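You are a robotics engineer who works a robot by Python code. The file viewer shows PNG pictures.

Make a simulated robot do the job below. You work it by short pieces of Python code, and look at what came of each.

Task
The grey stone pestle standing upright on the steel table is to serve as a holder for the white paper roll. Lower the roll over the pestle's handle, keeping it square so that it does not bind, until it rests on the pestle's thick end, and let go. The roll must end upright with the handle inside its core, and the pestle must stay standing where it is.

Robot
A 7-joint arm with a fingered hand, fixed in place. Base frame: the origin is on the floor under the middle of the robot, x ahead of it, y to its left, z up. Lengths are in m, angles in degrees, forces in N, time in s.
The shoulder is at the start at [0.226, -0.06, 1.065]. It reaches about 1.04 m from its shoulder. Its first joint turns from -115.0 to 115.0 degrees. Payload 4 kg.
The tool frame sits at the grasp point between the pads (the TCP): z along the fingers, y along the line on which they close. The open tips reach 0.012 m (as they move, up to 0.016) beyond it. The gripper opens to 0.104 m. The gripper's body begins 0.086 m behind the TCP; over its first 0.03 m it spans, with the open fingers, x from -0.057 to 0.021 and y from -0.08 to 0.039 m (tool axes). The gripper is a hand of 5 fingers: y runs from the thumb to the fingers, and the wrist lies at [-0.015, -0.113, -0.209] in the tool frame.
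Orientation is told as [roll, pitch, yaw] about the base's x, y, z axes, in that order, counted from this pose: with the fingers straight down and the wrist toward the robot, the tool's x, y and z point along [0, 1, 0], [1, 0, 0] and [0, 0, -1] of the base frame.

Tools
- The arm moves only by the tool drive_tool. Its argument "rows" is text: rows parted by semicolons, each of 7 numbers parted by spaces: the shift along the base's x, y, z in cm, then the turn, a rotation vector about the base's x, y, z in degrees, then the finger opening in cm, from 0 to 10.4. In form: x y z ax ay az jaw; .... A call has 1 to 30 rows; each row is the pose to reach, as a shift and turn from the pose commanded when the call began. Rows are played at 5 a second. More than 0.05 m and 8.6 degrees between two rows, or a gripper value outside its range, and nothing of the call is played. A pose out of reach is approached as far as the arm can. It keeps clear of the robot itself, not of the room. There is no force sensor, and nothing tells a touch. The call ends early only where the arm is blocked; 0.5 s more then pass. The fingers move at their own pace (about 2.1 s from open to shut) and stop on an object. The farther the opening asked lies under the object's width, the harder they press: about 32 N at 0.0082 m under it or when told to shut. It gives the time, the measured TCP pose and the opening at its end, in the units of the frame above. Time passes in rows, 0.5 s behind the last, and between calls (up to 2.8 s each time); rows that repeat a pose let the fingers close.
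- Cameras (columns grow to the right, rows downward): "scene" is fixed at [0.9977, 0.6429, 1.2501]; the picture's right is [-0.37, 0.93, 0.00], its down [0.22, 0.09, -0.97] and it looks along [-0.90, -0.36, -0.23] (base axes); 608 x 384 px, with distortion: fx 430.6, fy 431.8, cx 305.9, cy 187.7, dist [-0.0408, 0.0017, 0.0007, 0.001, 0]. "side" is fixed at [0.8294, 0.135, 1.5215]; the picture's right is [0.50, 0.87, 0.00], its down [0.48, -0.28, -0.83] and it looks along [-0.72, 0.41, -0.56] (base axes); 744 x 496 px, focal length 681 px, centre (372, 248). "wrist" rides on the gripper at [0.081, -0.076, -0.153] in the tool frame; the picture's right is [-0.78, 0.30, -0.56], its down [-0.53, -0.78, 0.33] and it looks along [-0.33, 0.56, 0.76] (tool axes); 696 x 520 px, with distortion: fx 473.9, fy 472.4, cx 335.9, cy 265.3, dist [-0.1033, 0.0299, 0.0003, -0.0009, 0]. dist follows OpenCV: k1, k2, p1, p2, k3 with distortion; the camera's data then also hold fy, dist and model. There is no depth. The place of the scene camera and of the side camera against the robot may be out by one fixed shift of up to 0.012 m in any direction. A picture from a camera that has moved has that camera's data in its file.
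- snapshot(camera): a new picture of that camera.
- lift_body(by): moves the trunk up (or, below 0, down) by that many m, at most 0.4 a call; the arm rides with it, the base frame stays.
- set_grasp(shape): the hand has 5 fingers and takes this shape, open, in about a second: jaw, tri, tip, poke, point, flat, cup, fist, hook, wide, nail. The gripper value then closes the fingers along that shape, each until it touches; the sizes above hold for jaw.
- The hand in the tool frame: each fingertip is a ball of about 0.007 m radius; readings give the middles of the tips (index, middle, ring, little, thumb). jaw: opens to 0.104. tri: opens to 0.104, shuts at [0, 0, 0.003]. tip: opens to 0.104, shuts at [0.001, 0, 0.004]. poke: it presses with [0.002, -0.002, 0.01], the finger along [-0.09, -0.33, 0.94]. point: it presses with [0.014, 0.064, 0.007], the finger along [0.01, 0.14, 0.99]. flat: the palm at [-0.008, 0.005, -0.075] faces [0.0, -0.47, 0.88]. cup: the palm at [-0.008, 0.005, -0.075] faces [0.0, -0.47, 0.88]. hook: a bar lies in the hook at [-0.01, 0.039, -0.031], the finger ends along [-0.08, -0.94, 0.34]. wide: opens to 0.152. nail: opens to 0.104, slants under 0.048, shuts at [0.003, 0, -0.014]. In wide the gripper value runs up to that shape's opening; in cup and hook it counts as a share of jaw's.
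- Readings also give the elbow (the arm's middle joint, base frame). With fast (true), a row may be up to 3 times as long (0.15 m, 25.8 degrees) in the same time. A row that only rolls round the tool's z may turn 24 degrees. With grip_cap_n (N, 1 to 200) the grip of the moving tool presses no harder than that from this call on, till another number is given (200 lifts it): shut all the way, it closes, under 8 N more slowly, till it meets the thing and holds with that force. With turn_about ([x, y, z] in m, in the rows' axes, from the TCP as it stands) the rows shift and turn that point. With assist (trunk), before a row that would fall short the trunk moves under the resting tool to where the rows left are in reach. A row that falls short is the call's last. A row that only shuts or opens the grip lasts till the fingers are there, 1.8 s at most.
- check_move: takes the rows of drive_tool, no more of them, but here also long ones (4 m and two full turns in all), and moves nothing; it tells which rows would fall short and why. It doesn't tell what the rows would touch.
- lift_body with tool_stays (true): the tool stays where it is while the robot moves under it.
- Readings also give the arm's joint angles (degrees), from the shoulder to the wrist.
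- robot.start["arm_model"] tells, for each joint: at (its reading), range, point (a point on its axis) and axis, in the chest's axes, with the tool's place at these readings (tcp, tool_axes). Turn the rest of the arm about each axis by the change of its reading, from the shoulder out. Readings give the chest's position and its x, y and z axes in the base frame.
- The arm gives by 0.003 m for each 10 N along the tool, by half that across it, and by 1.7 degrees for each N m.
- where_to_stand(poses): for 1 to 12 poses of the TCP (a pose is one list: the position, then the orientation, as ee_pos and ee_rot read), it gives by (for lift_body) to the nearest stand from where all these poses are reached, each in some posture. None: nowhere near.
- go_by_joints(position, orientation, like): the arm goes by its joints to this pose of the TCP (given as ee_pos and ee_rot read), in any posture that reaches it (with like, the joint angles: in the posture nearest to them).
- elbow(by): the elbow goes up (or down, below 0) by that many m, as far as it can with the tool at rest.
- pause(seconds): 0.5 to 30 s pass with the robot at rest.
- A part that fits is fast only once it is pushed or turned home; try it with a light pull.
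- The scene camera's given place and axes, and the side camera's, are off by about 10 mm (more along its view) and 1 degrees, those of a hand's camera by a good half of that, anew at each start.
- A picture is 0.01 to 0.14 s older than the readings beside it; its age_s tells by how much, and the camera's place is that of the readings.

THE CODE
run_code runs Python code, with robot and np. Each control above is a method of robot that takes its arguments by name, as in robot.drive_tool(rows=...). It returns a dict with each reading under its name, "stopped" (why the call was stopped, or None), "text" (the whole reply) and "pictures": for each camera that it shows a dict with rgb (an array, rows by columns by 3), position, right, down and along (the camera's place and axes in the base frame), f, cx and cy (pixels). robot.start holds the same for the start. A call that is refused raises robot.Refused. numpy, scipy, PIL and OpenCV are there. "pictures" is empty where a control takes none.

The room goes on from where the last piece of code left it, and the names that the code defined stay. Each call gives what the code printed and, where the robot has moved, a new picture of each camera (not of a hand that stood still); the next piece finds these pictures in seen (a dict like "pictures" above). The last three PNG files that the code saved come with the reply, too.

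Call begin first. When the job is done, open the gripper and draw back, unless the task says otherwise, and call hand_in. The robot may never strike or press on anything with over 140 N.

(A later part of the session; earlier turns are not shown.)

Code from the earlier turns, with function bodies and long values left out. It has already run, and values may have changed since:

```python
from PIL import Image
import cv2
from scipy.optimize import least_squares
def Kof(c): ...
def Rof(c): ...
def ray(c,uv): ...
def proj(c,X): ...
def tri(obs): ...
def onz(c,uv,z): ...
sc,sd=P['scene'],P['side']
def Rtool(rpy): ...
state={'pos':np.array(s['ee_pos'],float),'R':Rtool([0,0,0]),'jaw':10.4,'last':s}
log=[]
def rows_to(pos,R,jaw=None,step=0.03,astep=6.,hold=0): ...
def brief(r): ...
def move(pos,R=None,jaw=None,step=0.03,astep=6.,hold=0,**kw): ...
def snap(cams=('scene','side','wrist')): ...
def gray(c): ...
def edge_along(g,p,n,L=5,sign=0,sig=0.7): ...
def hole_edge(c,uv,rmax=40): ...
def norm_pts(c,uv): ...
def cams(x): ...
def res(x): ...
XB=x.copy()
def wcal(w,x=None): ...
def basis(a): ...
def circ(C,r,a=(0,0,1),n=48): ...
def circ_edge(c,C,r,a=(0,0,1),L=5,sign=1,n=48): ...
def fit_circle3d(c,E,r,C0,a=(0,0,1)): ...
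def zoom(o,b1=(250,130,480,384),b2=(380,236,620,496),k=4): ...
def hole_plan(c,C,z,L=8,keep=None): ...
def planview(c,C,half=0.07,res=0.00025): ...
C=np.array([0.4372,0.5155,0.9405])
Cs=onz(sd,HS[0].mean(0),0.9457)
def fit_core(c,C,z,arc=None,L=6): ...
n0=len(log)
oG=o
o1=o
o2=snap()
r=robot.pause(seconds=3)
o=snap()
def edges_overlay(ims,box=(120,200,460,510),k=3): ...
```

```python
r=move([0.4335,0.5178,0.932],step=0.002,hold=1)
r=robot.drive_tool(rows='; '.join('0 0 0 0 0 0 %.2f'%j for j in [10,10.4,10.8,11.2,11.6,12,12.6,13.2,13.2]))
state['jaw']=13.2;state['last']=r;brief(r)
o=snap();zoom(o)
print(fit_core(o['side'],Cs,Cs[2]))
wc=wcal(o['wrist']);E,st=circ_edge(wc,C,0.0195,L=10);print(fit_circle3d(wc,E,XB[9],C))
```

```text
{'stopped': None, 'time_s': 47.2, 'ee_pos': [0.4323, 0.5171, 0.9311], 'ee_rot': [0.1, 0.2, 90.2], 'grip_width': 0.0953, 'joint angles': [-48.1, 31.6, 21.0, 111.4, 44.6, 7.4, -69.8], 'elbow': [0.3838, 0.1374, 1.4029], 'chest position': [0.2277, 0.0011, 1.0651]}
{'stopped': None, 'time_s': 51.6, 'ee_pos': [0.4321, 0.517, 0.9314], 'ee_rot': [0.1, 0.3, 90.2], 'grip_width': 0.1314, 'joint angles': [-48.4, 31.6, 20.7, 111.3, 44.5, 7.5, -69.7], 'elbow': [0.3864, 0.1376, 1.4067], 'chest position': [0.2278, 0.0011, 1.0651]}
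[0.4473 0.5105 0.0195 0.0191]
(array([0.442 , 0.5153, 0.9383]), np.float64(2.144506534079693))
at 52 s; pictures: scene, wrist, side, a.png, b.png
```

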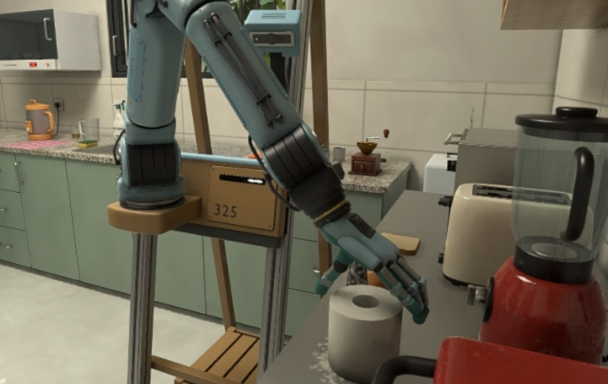

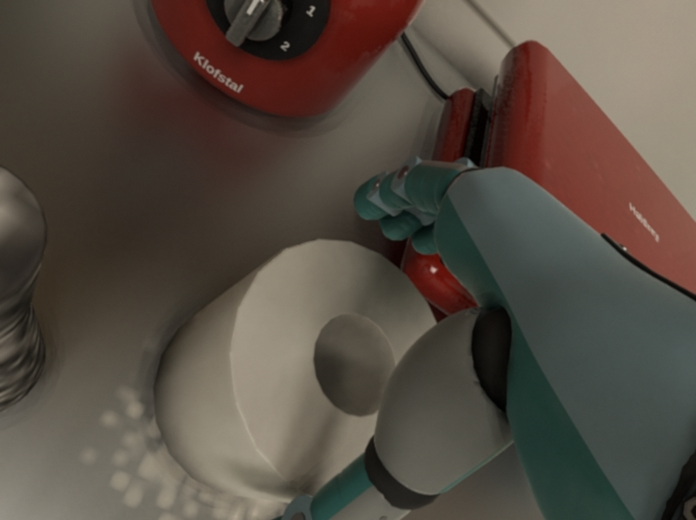

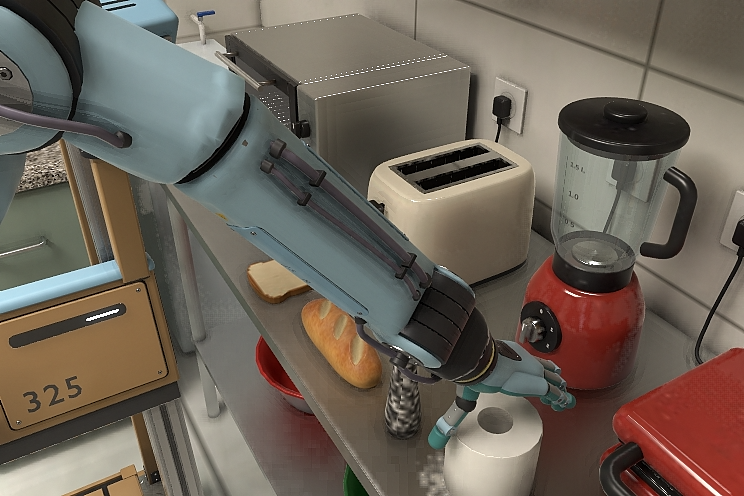

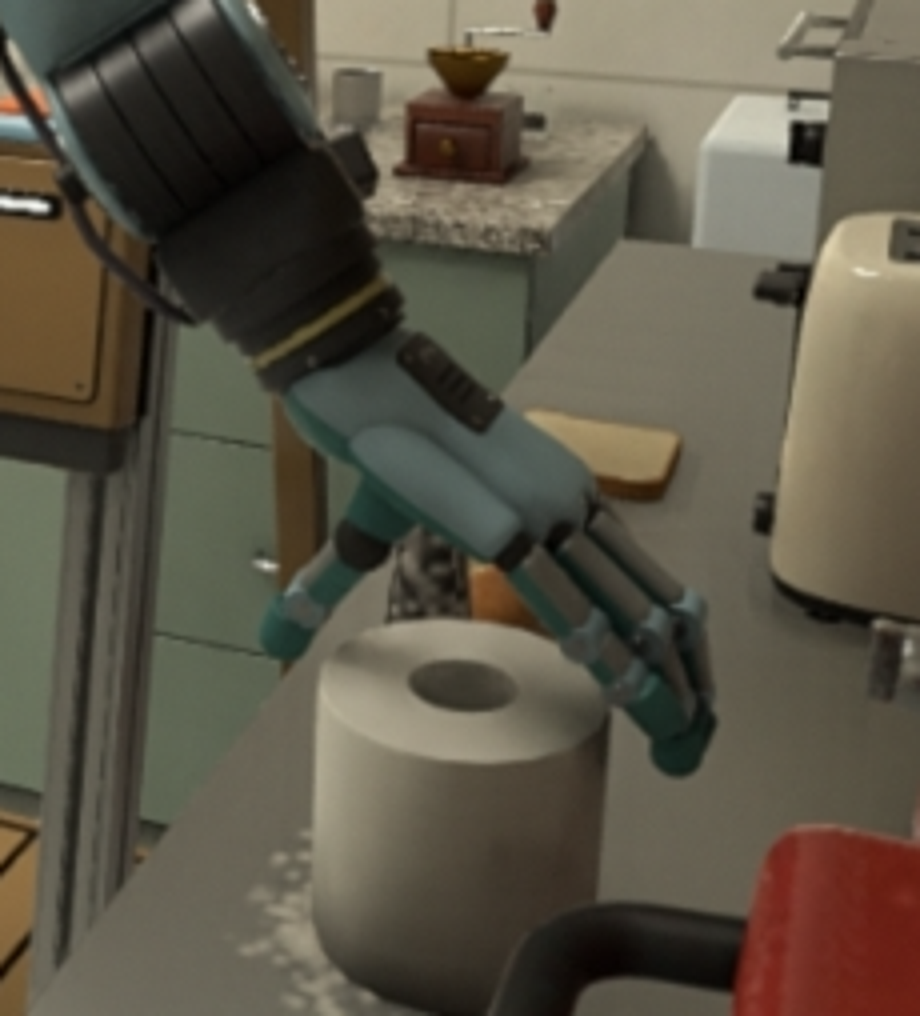

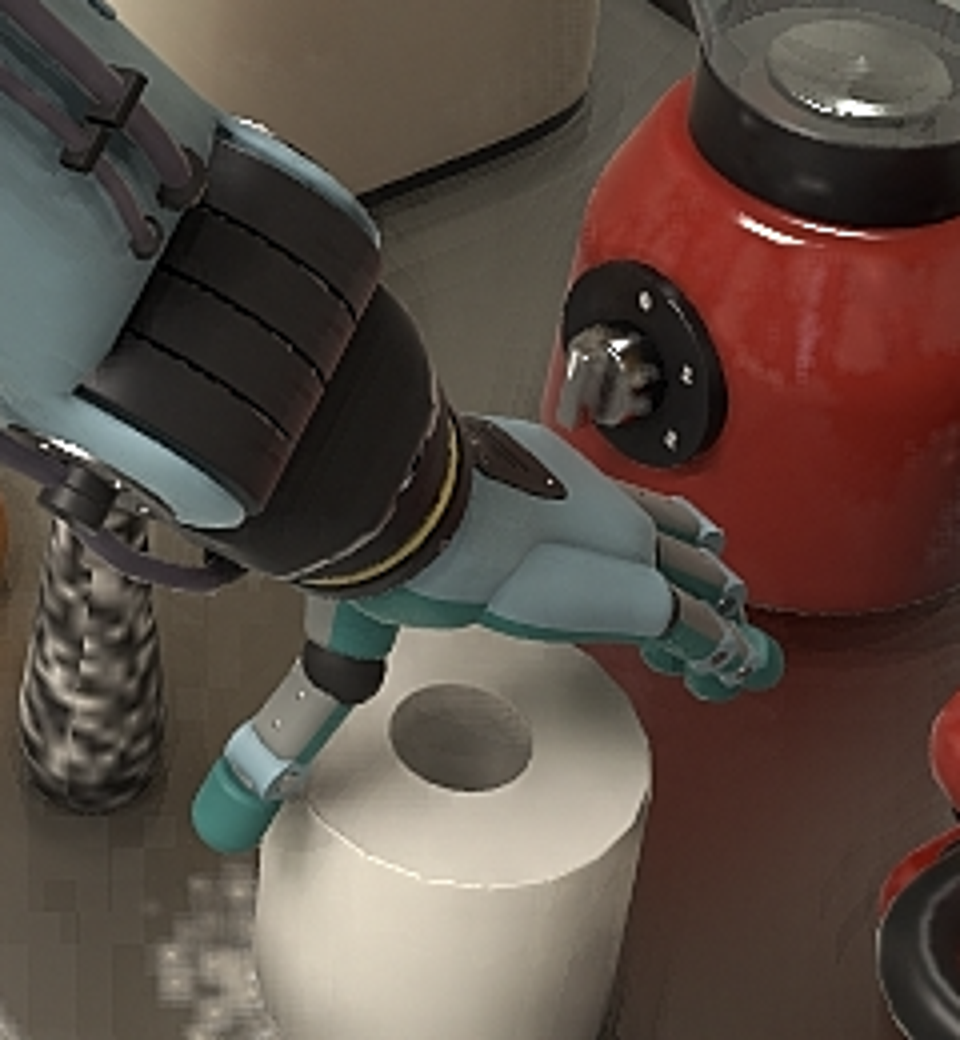

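```python
r=move([0.4335,0.5178,1.06],step=0.02)
r=move([0.66,0.47,1.16],Rtool([0,0,112]),jaw=10.4,hold=3);print(r['fingertips'])
ow=snap()
r=robot.set_grasp(shape='tri');state['last']=r;print(r['fingertips'],r['grip_width'])
ot=snap()
r=move(state['pos'],jaw=8,hold=3);print(r['fingertips'])
ot2=snap()
u=proj(sc,state['pos'])[0].astype(int);print(u)
b=(u[0]-110,u[1]-150,u[0]+110,u[1]+40)
Image.fromarray(np.hstack([np.array(Image.fromarray(q['scene']['rgb']).crop(b).resize((660,570),Image.BICUBIC)) for q in (ow,ot,ot2)])).save('c.png')
```

```text
{'stopped': None, 'time_s': 53.6, 'ee_pos': [0.4323, 0.5174, 1.0593], 'ee_rot': [0.1, 0.3, 90.2], 'grip_width': 0.1315, 'joint angles': [-62.4, 19.8, 2.7, 104.8, 34.5, 25.6, -52.8], 'elbow': [0.3082, 0.1, 1.4478], 'chest position': [0.2278, 0.0011, 1.0647]}
{'stopped': None, 'time_s': 56.0, 'ee_pos': [0.6598, 0.4702, 1.1595], 'ee_rot': [0.0, -0.1, 112.0], 'grip_width': 0.103, 'joint angles': [-39.3, 34.6, 3.6, 64.7, 34.8, 70.3, -79.0], 'elbow': [0.4351, 0.1113, 1.3917], 'chest position': [0.2279, 0.0011, 1.0655]}
[[0.0063, 0.0572, 0.0031], [-0.0105, 0.0591, 0.0049], [-0.0266, 0.0586, 0.0002], [-0.0427, 0.0567, -0.0189], [0.0003, -0.0594, 0.0012]]
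[[0.0084, 0.0596, 0.0028], [-0.0092, 0.0588, 0.0038], [-0.0265, -0.0077, -0.0508], [-0.0366, -0.0096, -0.0578], [0.0004, -0.0594, 0.0014]] 0.1017
{'stopped': None, 'time_s': 58.9, 'ee_pos': [0.6597, 0.4704, 1.1593], 'ee_rot': [0.0, -0.1, 112.0], 'grip_width': 0.0819, 'joint angles': [-39.3, 34.6, 3.6, 64.7, 34.8, 70.3, -79.0], 'elbow': [0.4351, 0.1113, 1.3917], 'chest position': [0.2279, 0.0011, 1.0655]}
[[0.0091, 0.046, 0.0043], [-0.0073, 0.0464, 0.0043], [-0.025, -0.0072, -0.0547], [-0.0372, -0.0072, -0.0618], [0.0001, -0.0483, 0.0035]]
[266 186]
at 59 s; pictures: scene, wrist, side, c.png
```

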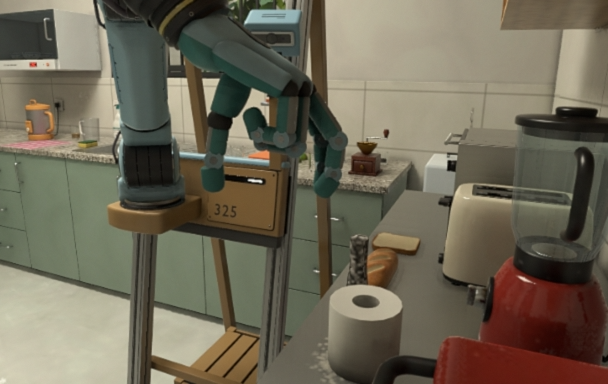

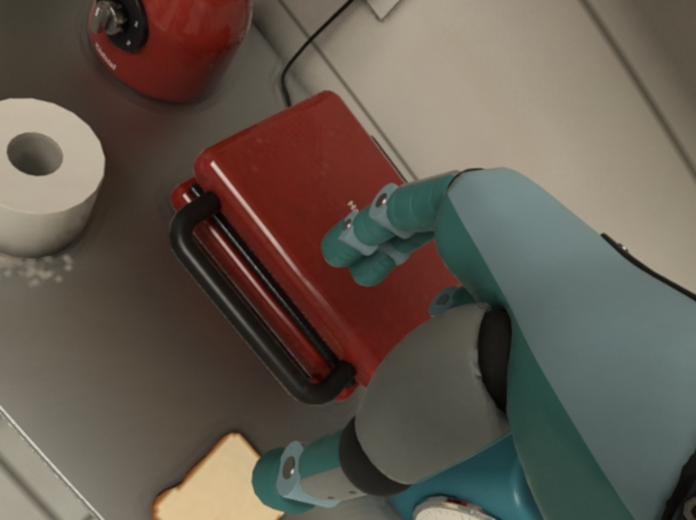

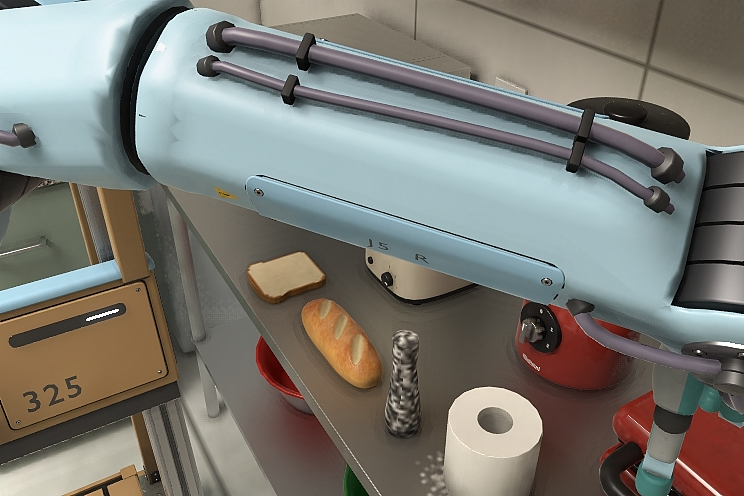

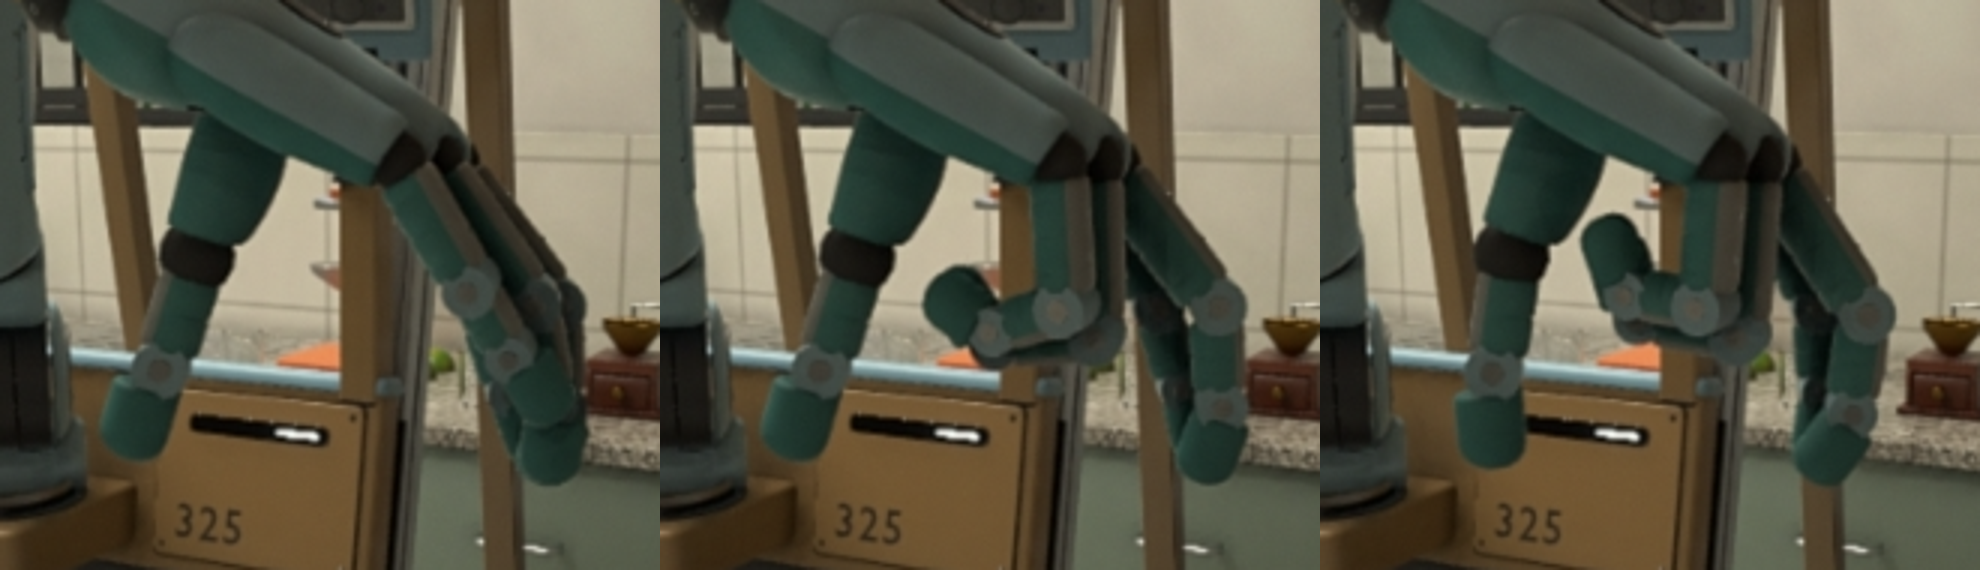

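```python
r=move([0.443,0.5158,1.06],Rtool([0,0,90]),jaw=10.4)
r=move([0.443,0.5158,0.965],step=0.015,hold=3);print(r['fingertips'])
o=snap();zoom(o)
C=np.array([0.4415,0.5148,0.9405])
wc=wcal(o['wrist']);E,st=circ_edge(wc,C,0.0195,L=8);print(fit_circle3d(wc,E,XB[9],C));print(fit_core(wc,C,0.9405))
Image.fromarray(planview(wc,C)).save('c.png')
```

```text
{'stopped': None, 'time_s': 61.3, 'ee_pos': [0.4421, 0.514, 1.0631], 'ee_rot': [0.0, 0.1, 90.0], 'grip_width': 0.1011, 'joint angles': [-61.4, 19.6, 2.5, 104.5, 35.3, 26.2, -54.4], 'elbow': [0.3121, 0.0993, 1.4507], 'chest position': [0.2277, 0.001, 1.0649]}
{'stopped': None, 'time_s': 63.4, 'ee_pos': [0.4391, 0.5143, 0.9645], 'ee_rot': [0.0, 0.1, 90.0], 'grip_width': 0.1011, 'joint angles': [-51.8, 28.0, 15.1, 110.0, 44.0, 12.7, -67.6], 'elbow': [0.3618, 0.1294, 1.4204], 'chest position': [0.2278, 0.0011, 1.0649]}
[[0.0091, 0.0572, 0.0029], [-0.0091, 0.0586, 0.0039], [-0.025, -0.0072, -0.0547], [-0.0372, -0.0072, -0.0618], [0.0002, -0.0593, 0.0018]]
(array([0.4419, 0.5144, 0.9406]), np.float64(0.12316988046242026))
[0.4419 0.5145 0.0196 0.0195]
at 63 s; pictures: scene, wrist, side, a.png, b.png, c.png
```

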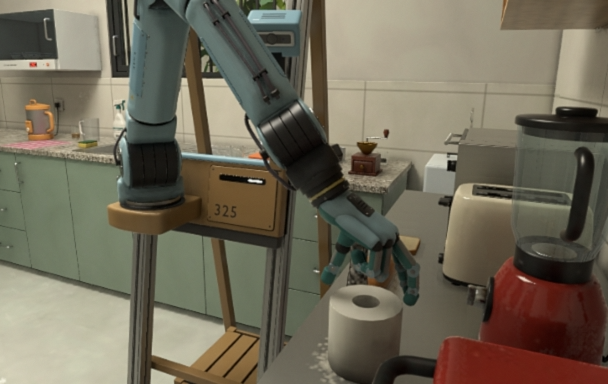

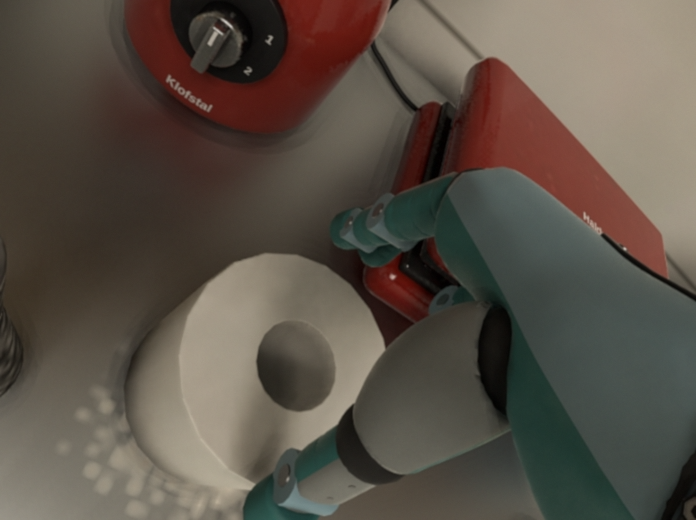

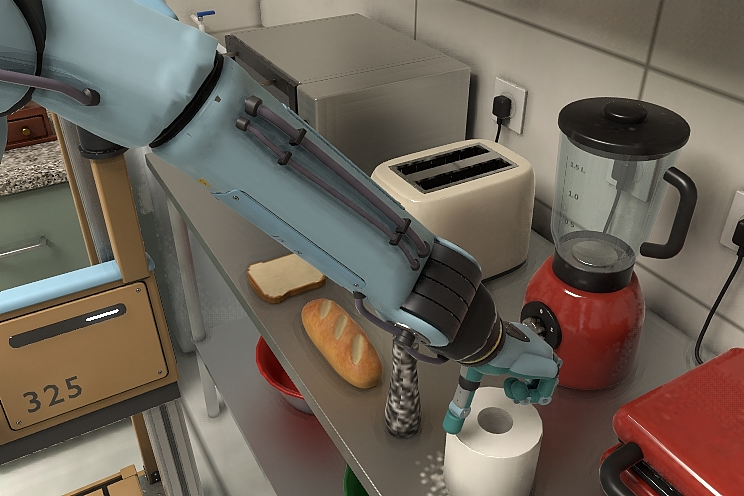

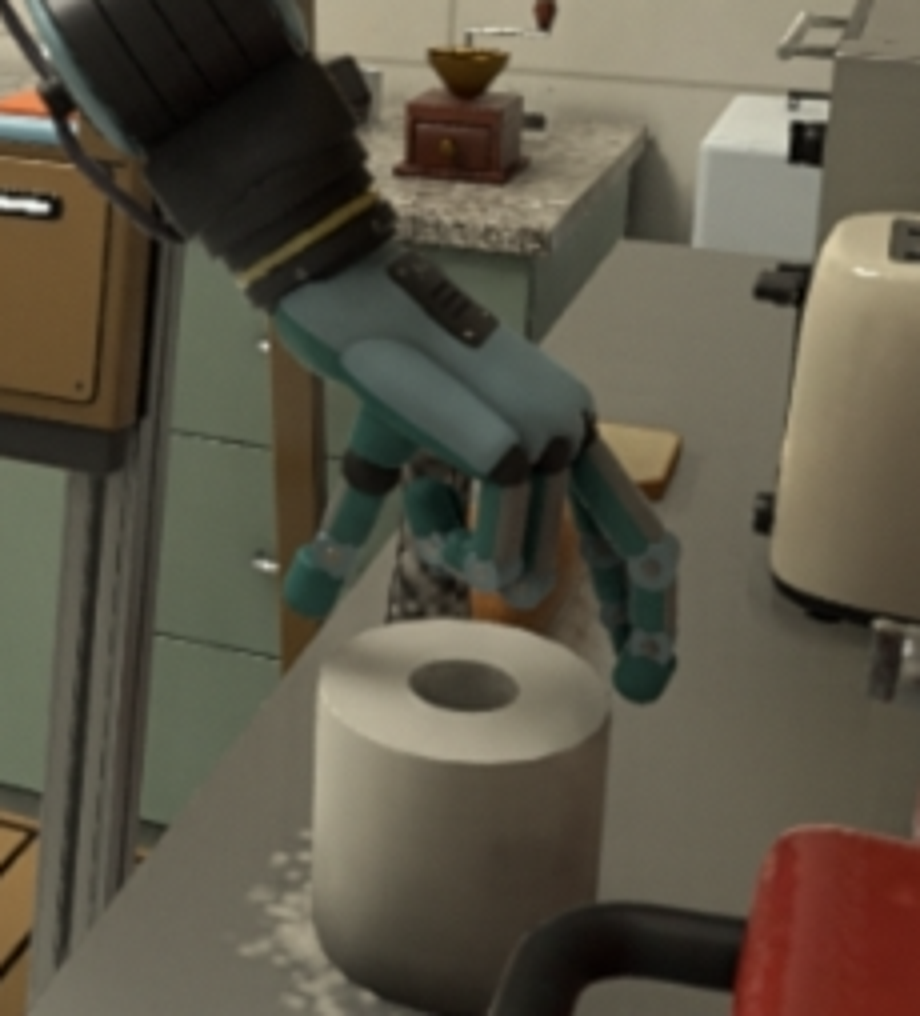

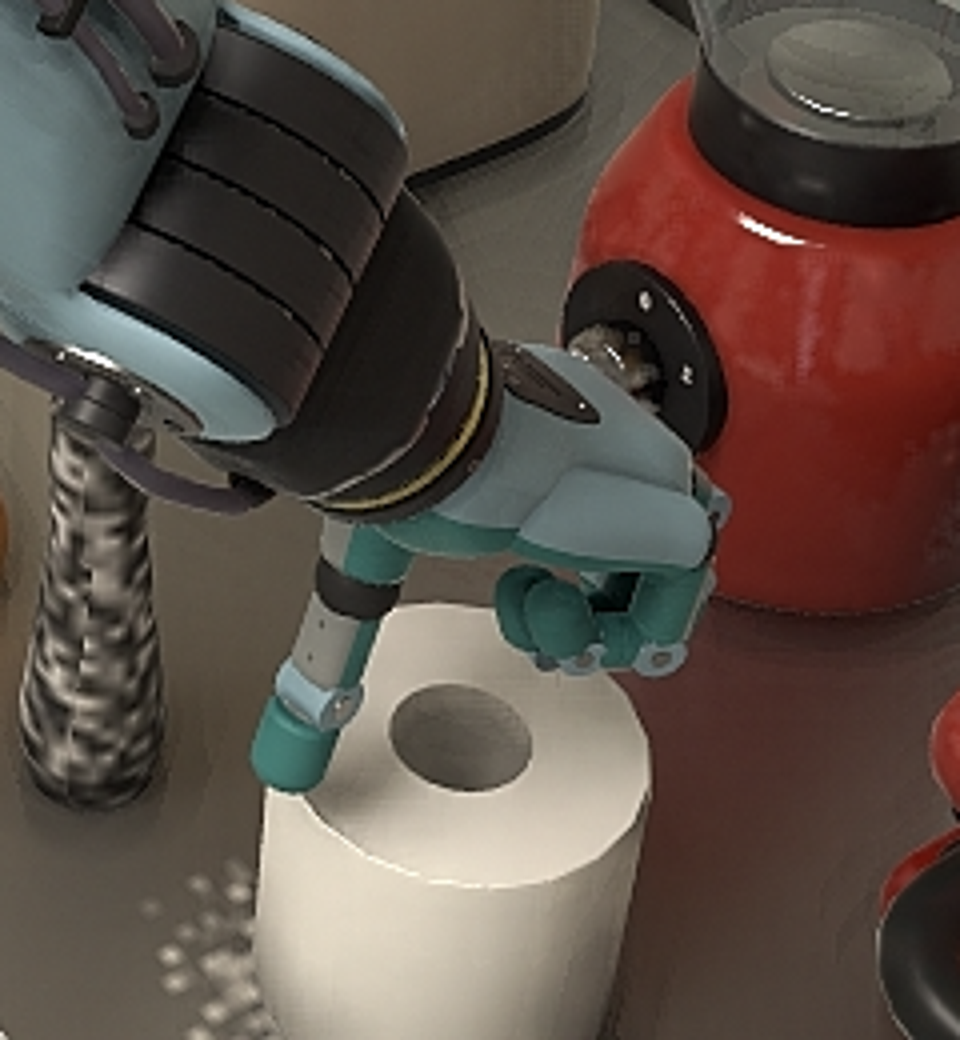

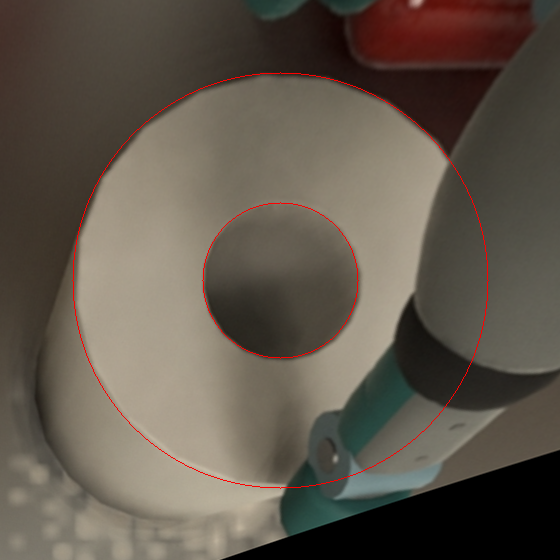

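```python
r=move([0.4445,0.5162,0.952],step=0.004,hold=2,grip_cap_n=10)
r=move([0.4445,0.5162,0.938],step=0.002,hold=2);print(r['fingertips'])
o=snap();print(fit_core(o['side'],Cs+[.003,-.001,0],Cs[2]))
r=move([0.4445,0.5162,0.927],step=0.0015,hold=2);print(r['fingertips'])
o=snap();zoom(o);print(fit_core(o['side'],Cs+[.003,-.001,0],Cs[2]))
C=np.array([0.4419,0.5144,0.9406])
Image.fromarray(np.hstack([planview(wcal(l['wrist']),C) for l in log[-2:]])).save('c.png')
```

```text
{'stopped': None, 'time_s': 64.7, 'ee_pos': [0.4413, 0.5148, 0.952], 'ee_rot': [0.0, 0.1, 90.0], 'grip_width': 0.1011, 'joint angles': [-49.8, 29.5, 17.5, 110.4, 44.7, 10.9, -69.4], 'elbow': [0.3715, 0.132, 1.4129], 'chest position': [0.2278, 0.0011, 1.0649]}
{'stopped': None, 'time_s': 66.8, 'ee_pos': [0.4417, 0.5153, 0.9402], 'ee_rot': [0.0, 0.1, 90.0], 'grip_width': 0.103, 'joint angles': [-48.4, 31.1, 19.4, 110.5, 45.0, 9.2, -70.6], 'elbow': [0.3813, 0.1356, 1.4092], 'chest position': [0.2277, 0.001, 1.0649]}
[[0.0088, 0.0576, 0.003], [-0.0091, 0.0586, 0.0039], [-0.025, -0.0072, -0.0547], [-0.0372, -0.0072, -0.0618], [0.0007, -0.0602, 0.0009]]
[0.4474 0.5107 0.0195 0.019 ]
{'stopped': None, 'time_s': 69.4, 'ee_pos': [0.4443, 0.5154, 0.9297], 'ee_rot': [0.2, -0.7, 90.0], 'grip_width': 0.0969, 'joint angles': [-44.9, 32.6, 23.5, 111.2, 45.6, 6.6, -72.7], 'elbow': [0.3988, 0.1333, 1.4049], 'chest position': [0.2277, 0.0008, 1.0649]}
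[[0.0088, 0.0576, 0.003], [-0.008, 0.0585, 0.0045], [-0.025, -0.0072, -0.0547], [-0.0372, -0.0072, -0.0618], [0.0007, -0.0588, 0.0004]]
[0.4494 0.5093 0.0194 0.0181]
at 70 s; pictures: scene, wrist, side, a.png, b.png, c.png
```

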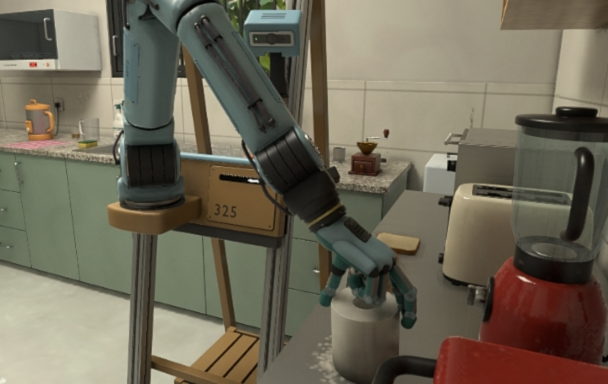

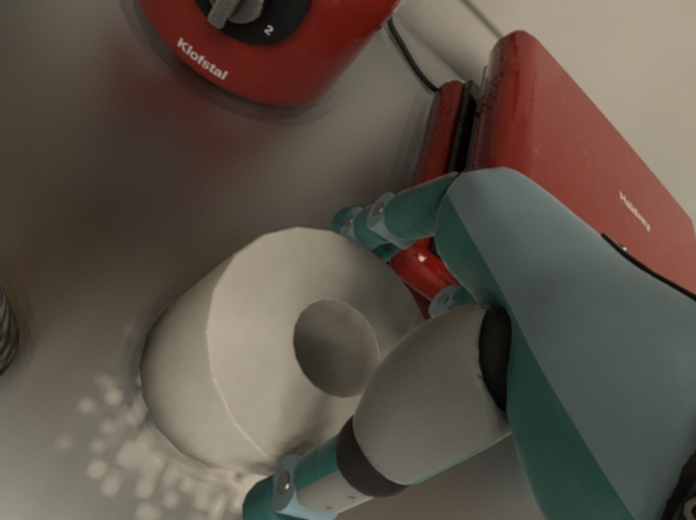

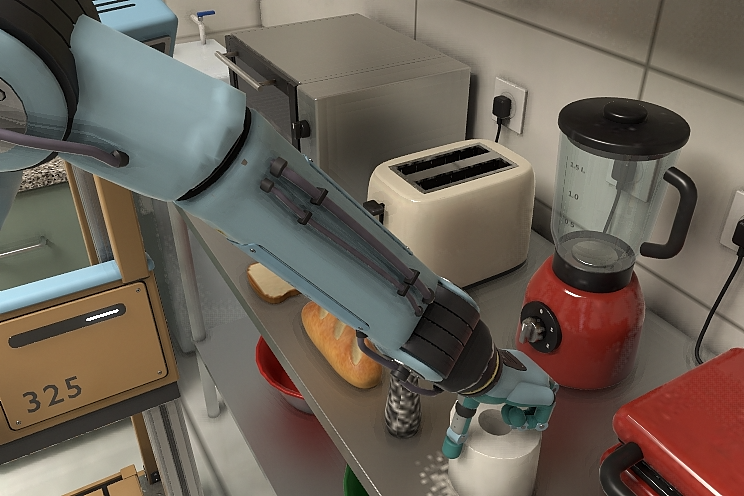

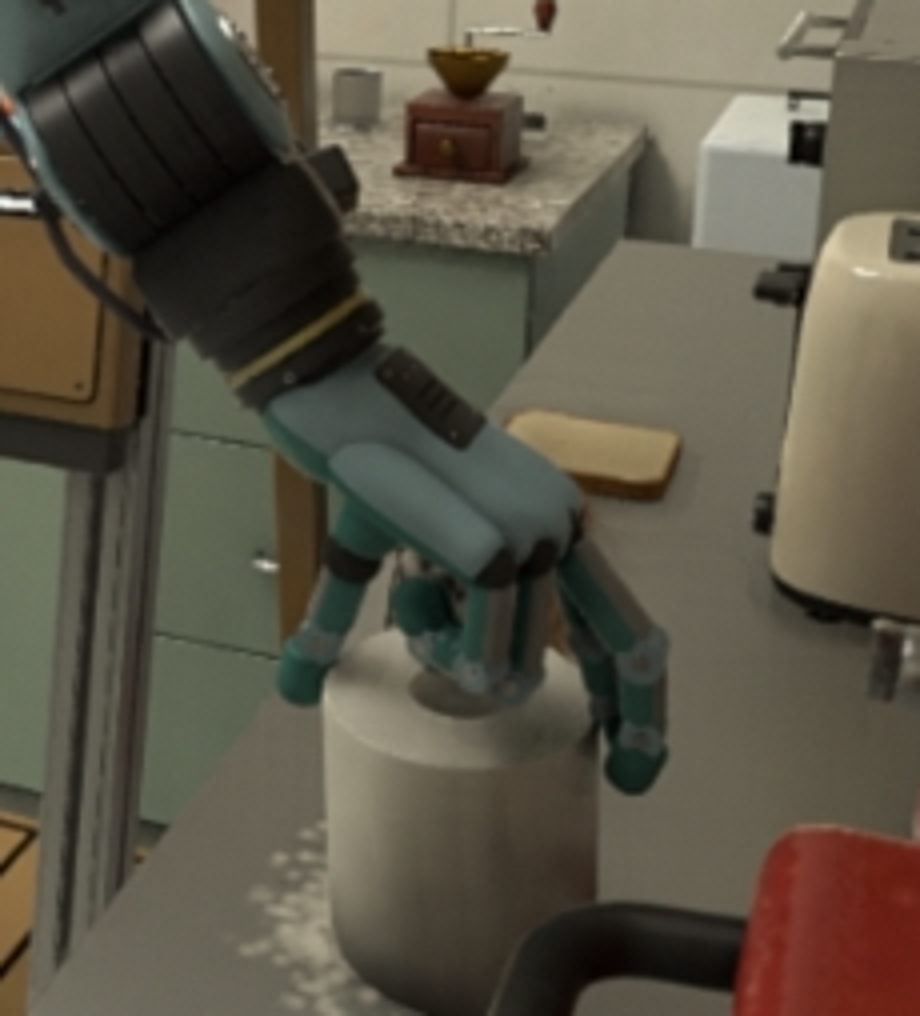

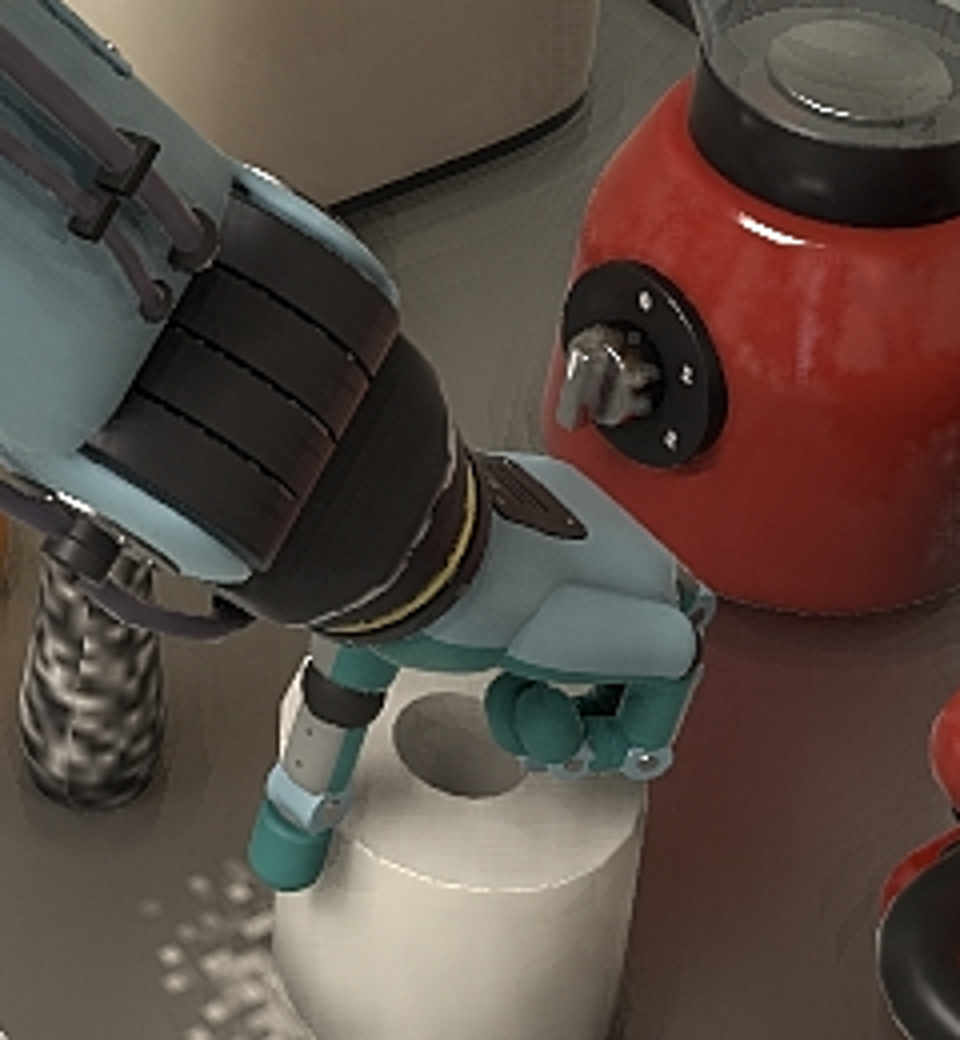

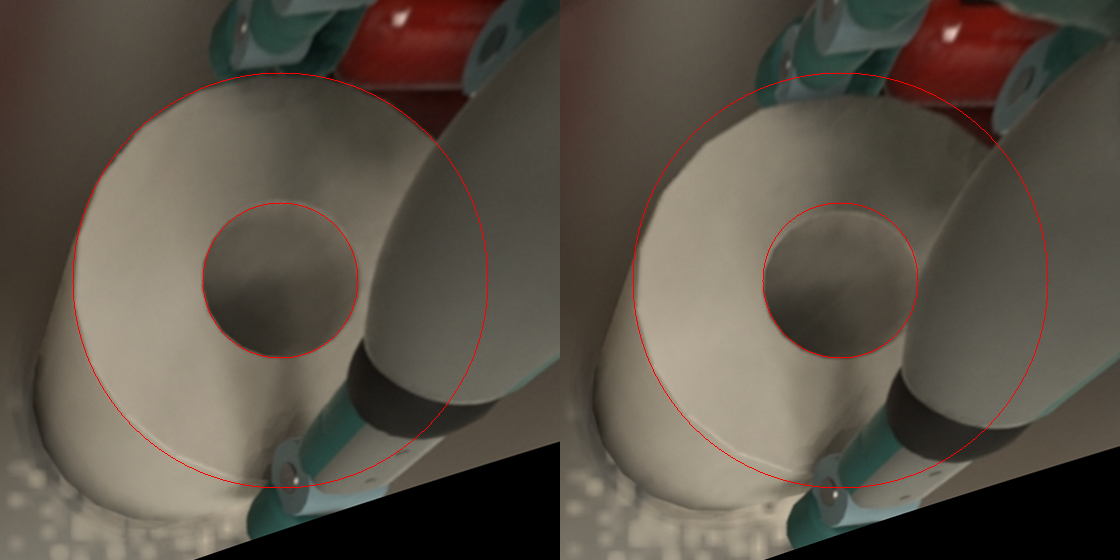

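```python
r=move(state['pos'],jaw=8,hold=3,grip_cap_n=12);print(r['fingertips'])
o1=snap()
r=move([0.4445,0.5162,0.945],step=0.003,hold=3);print(r['fingertips'])
o2=snap()
r=robot.pause(seconds=2);state['last']=r;brief(r);print(r['fingertips'])
o=snap();zoom(o)
Image.fromarray(edges_overlay([o1['wrist']['rgb'],o2['wrist']['rgb'],o['wrist']['rgb']])).save('c.png')
```

```text
{'stopped': None, 'time_s': 71.4, 'ee_pos': [0.442, 0.5153, 0.9279], 'ee_rot': [0.0, -0.1, 89.9], 'grip_width': 0.0936, 'joint angles': [-46.1, 32.6, 22.1, 111.1, 45.3, 7.1, -72.1], 'elbow': [0.3934, 0.1375, 1.4034], 'chest position': [0.2277, 0.001, 1.0649]}
[[0.0092, 0.0567, 0.0027], [-0.0095, 0.0532, 0.004], [-0.0253, -0.0071, -0.0627], [-0.0364, -0.0071, -0.0693], [-0.0003, -0.0544, 0.0024]]
{'stopped': None, 'time_s': 73.3, 'ee_pos': [0.4432, 0.5153, 0.9442], 'ee_rot': [0.0, 0.0, 89.9], 'grip_width': 0.0952, 'joint angles': [-49.8, 30.3, 17.3, 110.4, 47.7, 10.3, -72.6], 'elbow': [0.3741, 0.1384, 1.4109], 'chest position': [0.2278, 0.0012, 1.0653]}
[[0.0092, 0.0567, 0.0027], [-0.0095, 0.0532, 0.004], [-0.0251, -0.0038, -0.0657], [-0.0369, -0.006, -0.071], [-0.0002, -0.055, 0.0026]]
{'stopped': None, 'time_s': 75.3, 'ee_pos': [0.4431, 0.5153, 0.9441], 'ee_rot': [0.0, 0.0, 89.9], 'grip_width': 0.0952, 'joint angles': [-49.8, 30.3, 17.3, 110.4, 47.7, 10.3, -72.6], 'elbow': [0.3741, 0.1384, 1.4109], 'chest position': [0.2278, 0.0012, 1.0653]}
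[[0.0092, 0.0567, 0.0027], [-0.0095, 0.0532, 0.004], [-0.0251, -0.0038, -0.0657], [-0.0369, -0.006, -0.071], [-0.0002, -0.055, 0.0026]]
at 75 s; pictures: scene, wrist, side, a.png, b.png, c.png
```

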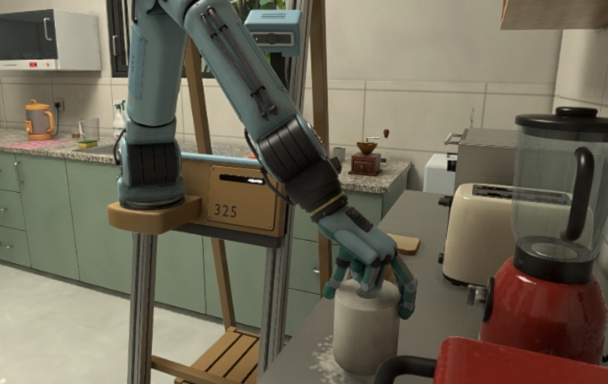

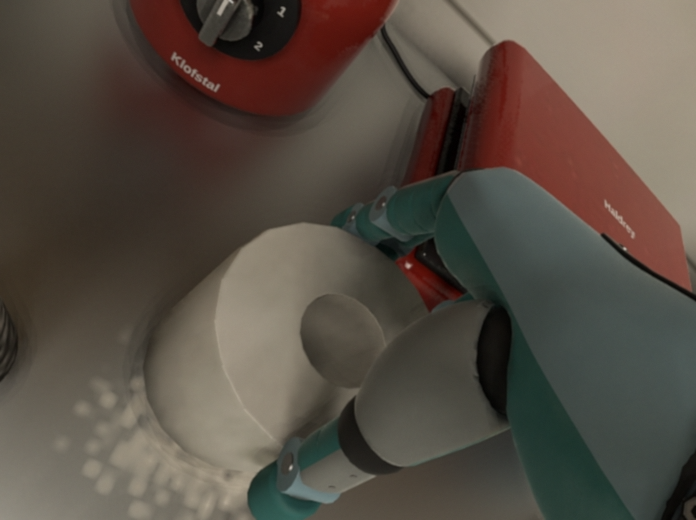

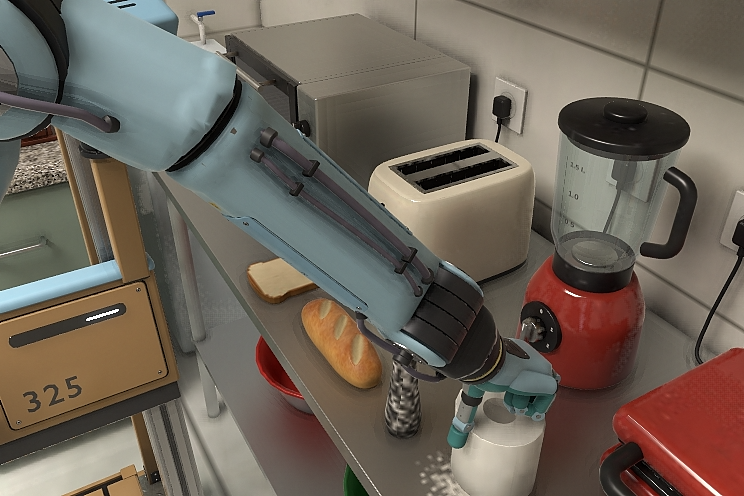

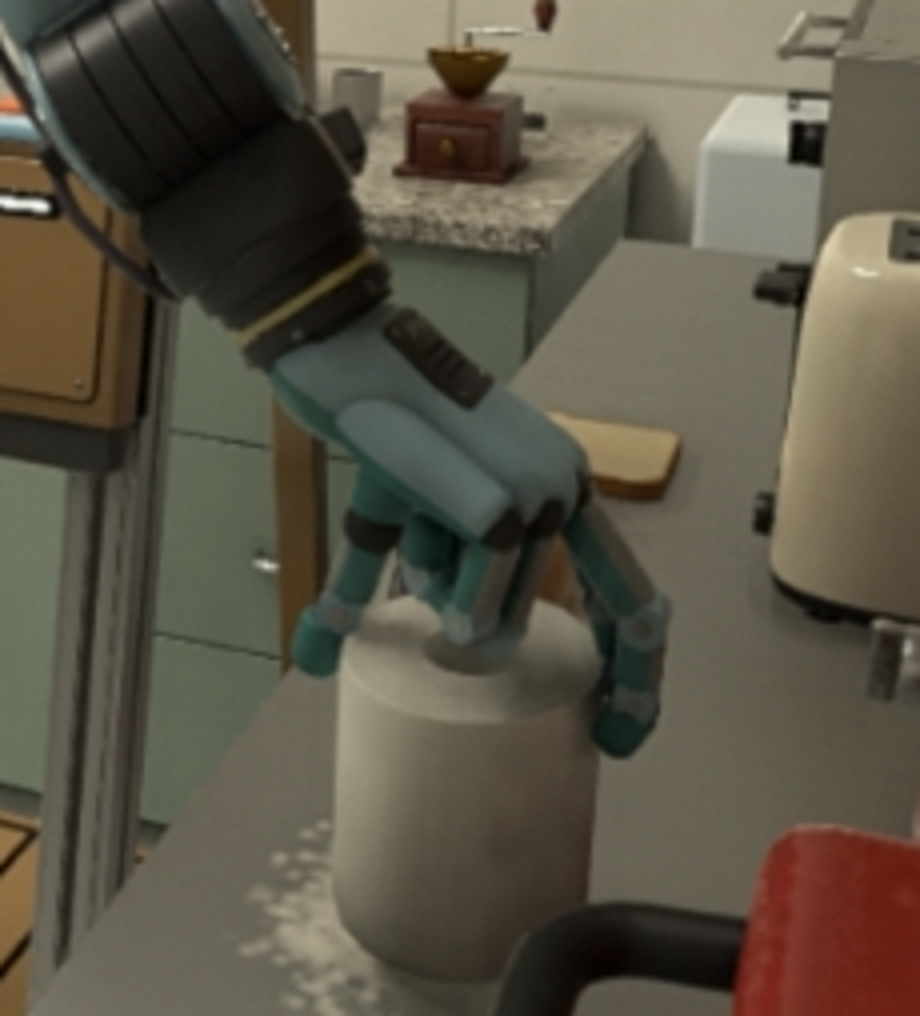

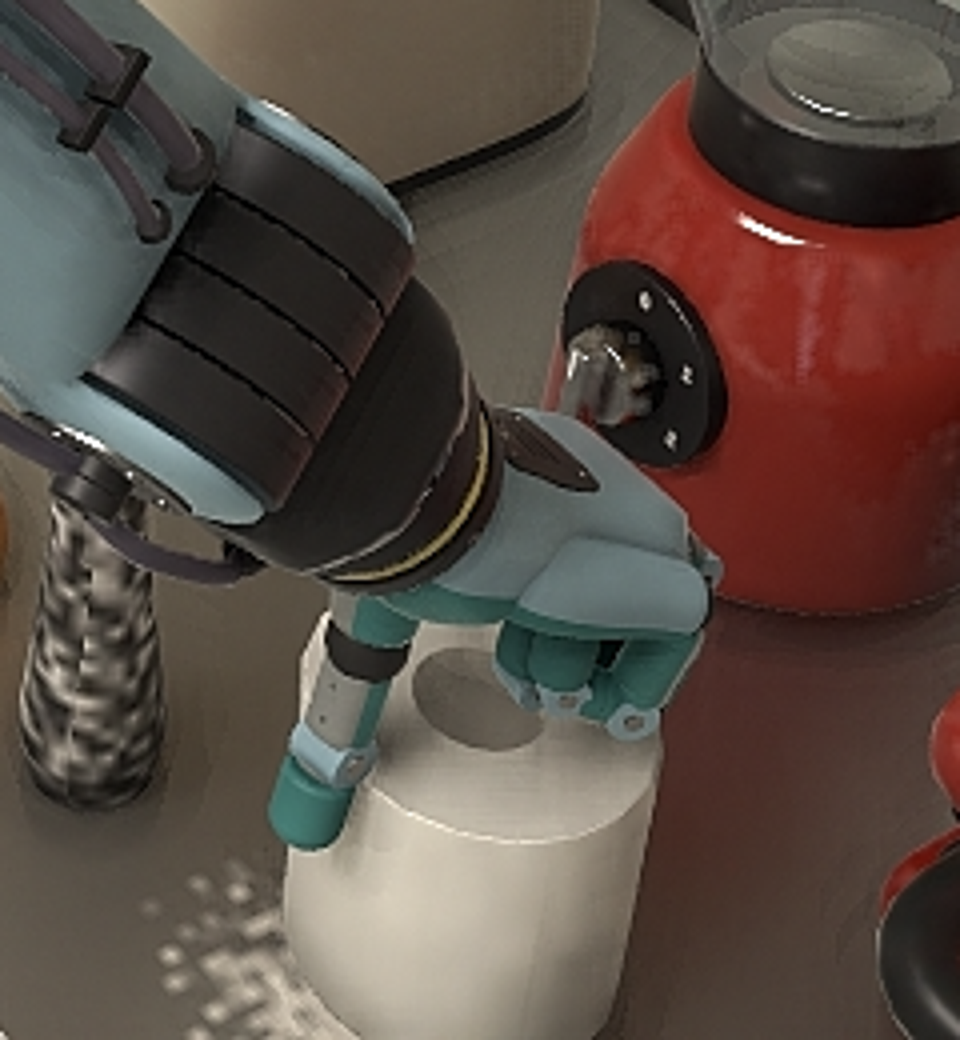

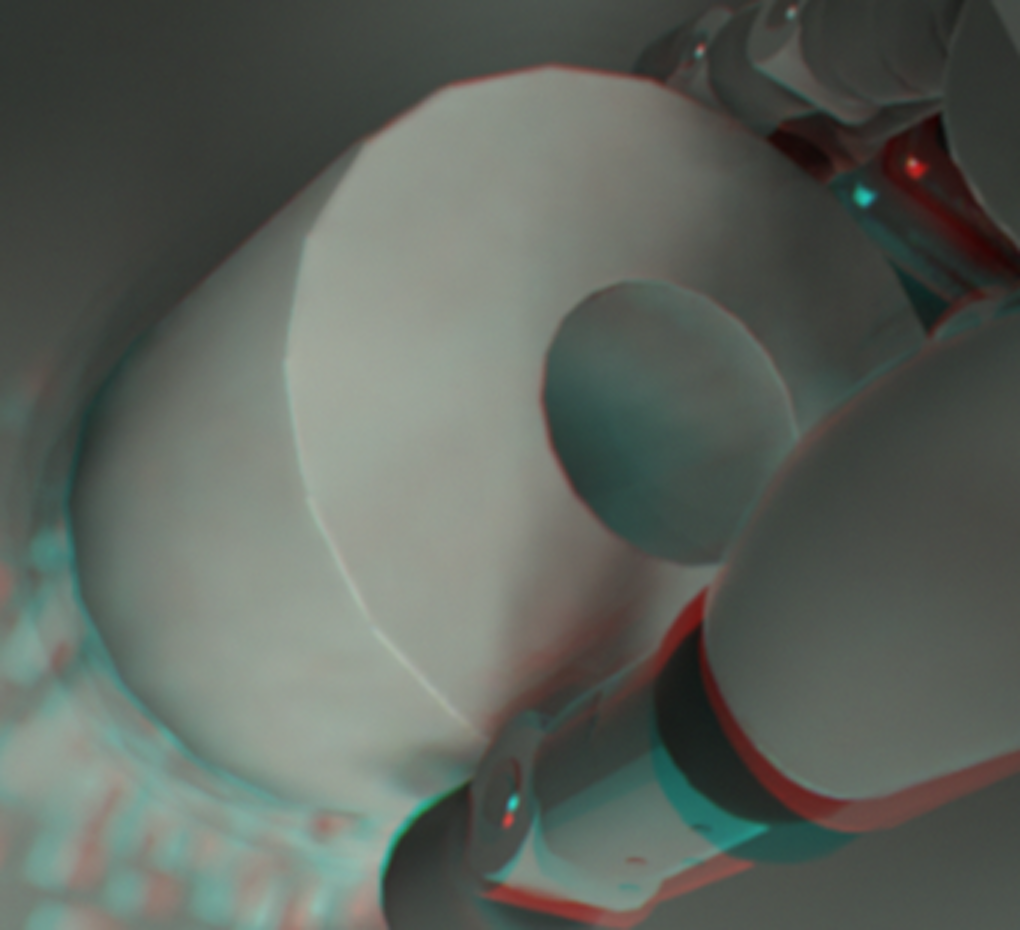

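```python
oT=o
r=move([0.4445,0.5162,0.929],step=0.003,hold=2)
r=move(state['pos'],jaw=10.4,hold=3);print(r['fingertips'])
n0=len(log);snap()
for z in (0.935,0.941,0.95):
    r=move([0.4445,0.5162,z],step=0.0015,hold=1);print(r['fingertips']);o=snap()
b=(300,240,440,384)
Image.fromarray(np.hstack([np.array(Image.fromarray(q['scene']['rgb']).crop(b).resize((420,432),Image.BICUBIC)) for q in log[n0:]])).save('a.png')
Image.fromarray(np.hstack([planview(wcal(l['wrist']),C,res=0.00033) for l in log[n0:]])).save('c.png')
```

```text
{'stopped': None, 'time_s': 77.0, 'ee_pos': [0.4423, 0.5166, 0.9291], 'ee_rot': [0.0, 0.0, 89.9], 'grip_width': 0.093, 'joint angles': [-47.5, 32.3, 20.5, 110.9, 48.2, 7.8, -74.5], 'elbow': [0.3874, 0.1406, 1.404], 'chest position': [0.2277, 0.0012, 1.0653]}
{'stopped': None, 'time_s': 78.8, 'ee_pos': [0.4424, 0.514, 0.9297], 'ee_rot': [0.0, 0.0, 89.9], 'grip_width': 0.0997, 'joint angles': [-47.4, 32.2, 20.5, 111.0, 48.2, 7.8, -74.5], 'elbow': [0.3871, 0.1357, 1.4065], 'chest position': [0.2277, 0.0011, 1.0653]}
[[0.0089, 0.0588, 0.0018], [-0.0093, 0.0574, 0.0052], [-0.0251, -0.0038, -0.0657], [-0.0369, -0.006, -0.071], [0.0001, -0.0577, 0.0016]]
{'stopped': None, 'time_s': 80.1, 'ee_pos': [0.4435, 0.5163, 0.935], 'ee_rot': [0.0, -0.1, 89.9], 'grip_width': 0.1007, 'joint angles': [-48.1, 31.6, 19.6, 110.8, 47.9, 8.7, -73.8], 'elbow': [0.3855, 0.1371, 1.4046], 'chest position': [0.2277, 0.0011, 1.0653]}
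[[0.0089, 0.0588, 0.0018], [-0.0093, 0.0574, 0.0052], [-0.0251, -0.0038, -0.0657], [-0.0369, -0.006, -0.071], [-0.0005, -0.0593, 0.0017]]
{'stopped': None, 'time_s': 81.2, 'ee_pos': [0.4439, 0.515, 0.9398], 'ee_rot': [0.0, 0.0, 89.9], 'grip_width': 0.1008, 'joint angles': [-49.0, 30.8, 18.3, 110.6, 47.4, 9.7, -72.8], 'elbow': [0.3814, 0.1358, 1.4085], 'chest position': [0.2277, 0.0012, 1.0653]}
[[0.0089, 0.0588, 0.0018], [-0.0093, 0.0574, 0.0052], [-0.0251, -0.0038, -0.0657], [-0.0369, -0.006, -0.071], [-0.0005, -0.0593, 0.0017]]
{'stopped': None, 'time_s': 83.4, 'ee_pos': [0.4434, 0.5155, 0.9499], 'ee_rot': [0.0, 0.0, 89.9], 'grip_width': 0.0997, 'joint angles': [-50.3, 29.6, 16.7, 110.4, 46.8, 11.0, -71.4], 'elbow': [0.371, 0.135, 1.4156], 'chest position': [0.2277, 0.0011, 1.0653]}
[[0.0089, 0.0588, 0.0018], [-0.009, 0.0585, 0.0045], [-0.0246, -0.0062, -0.0606], [-0.0377, -0.0075, -0.0657], [-0.0003, -0.0607, 0.0003]]
at 83 s; pictures: scene, wrist, side, a.png, c.png
```

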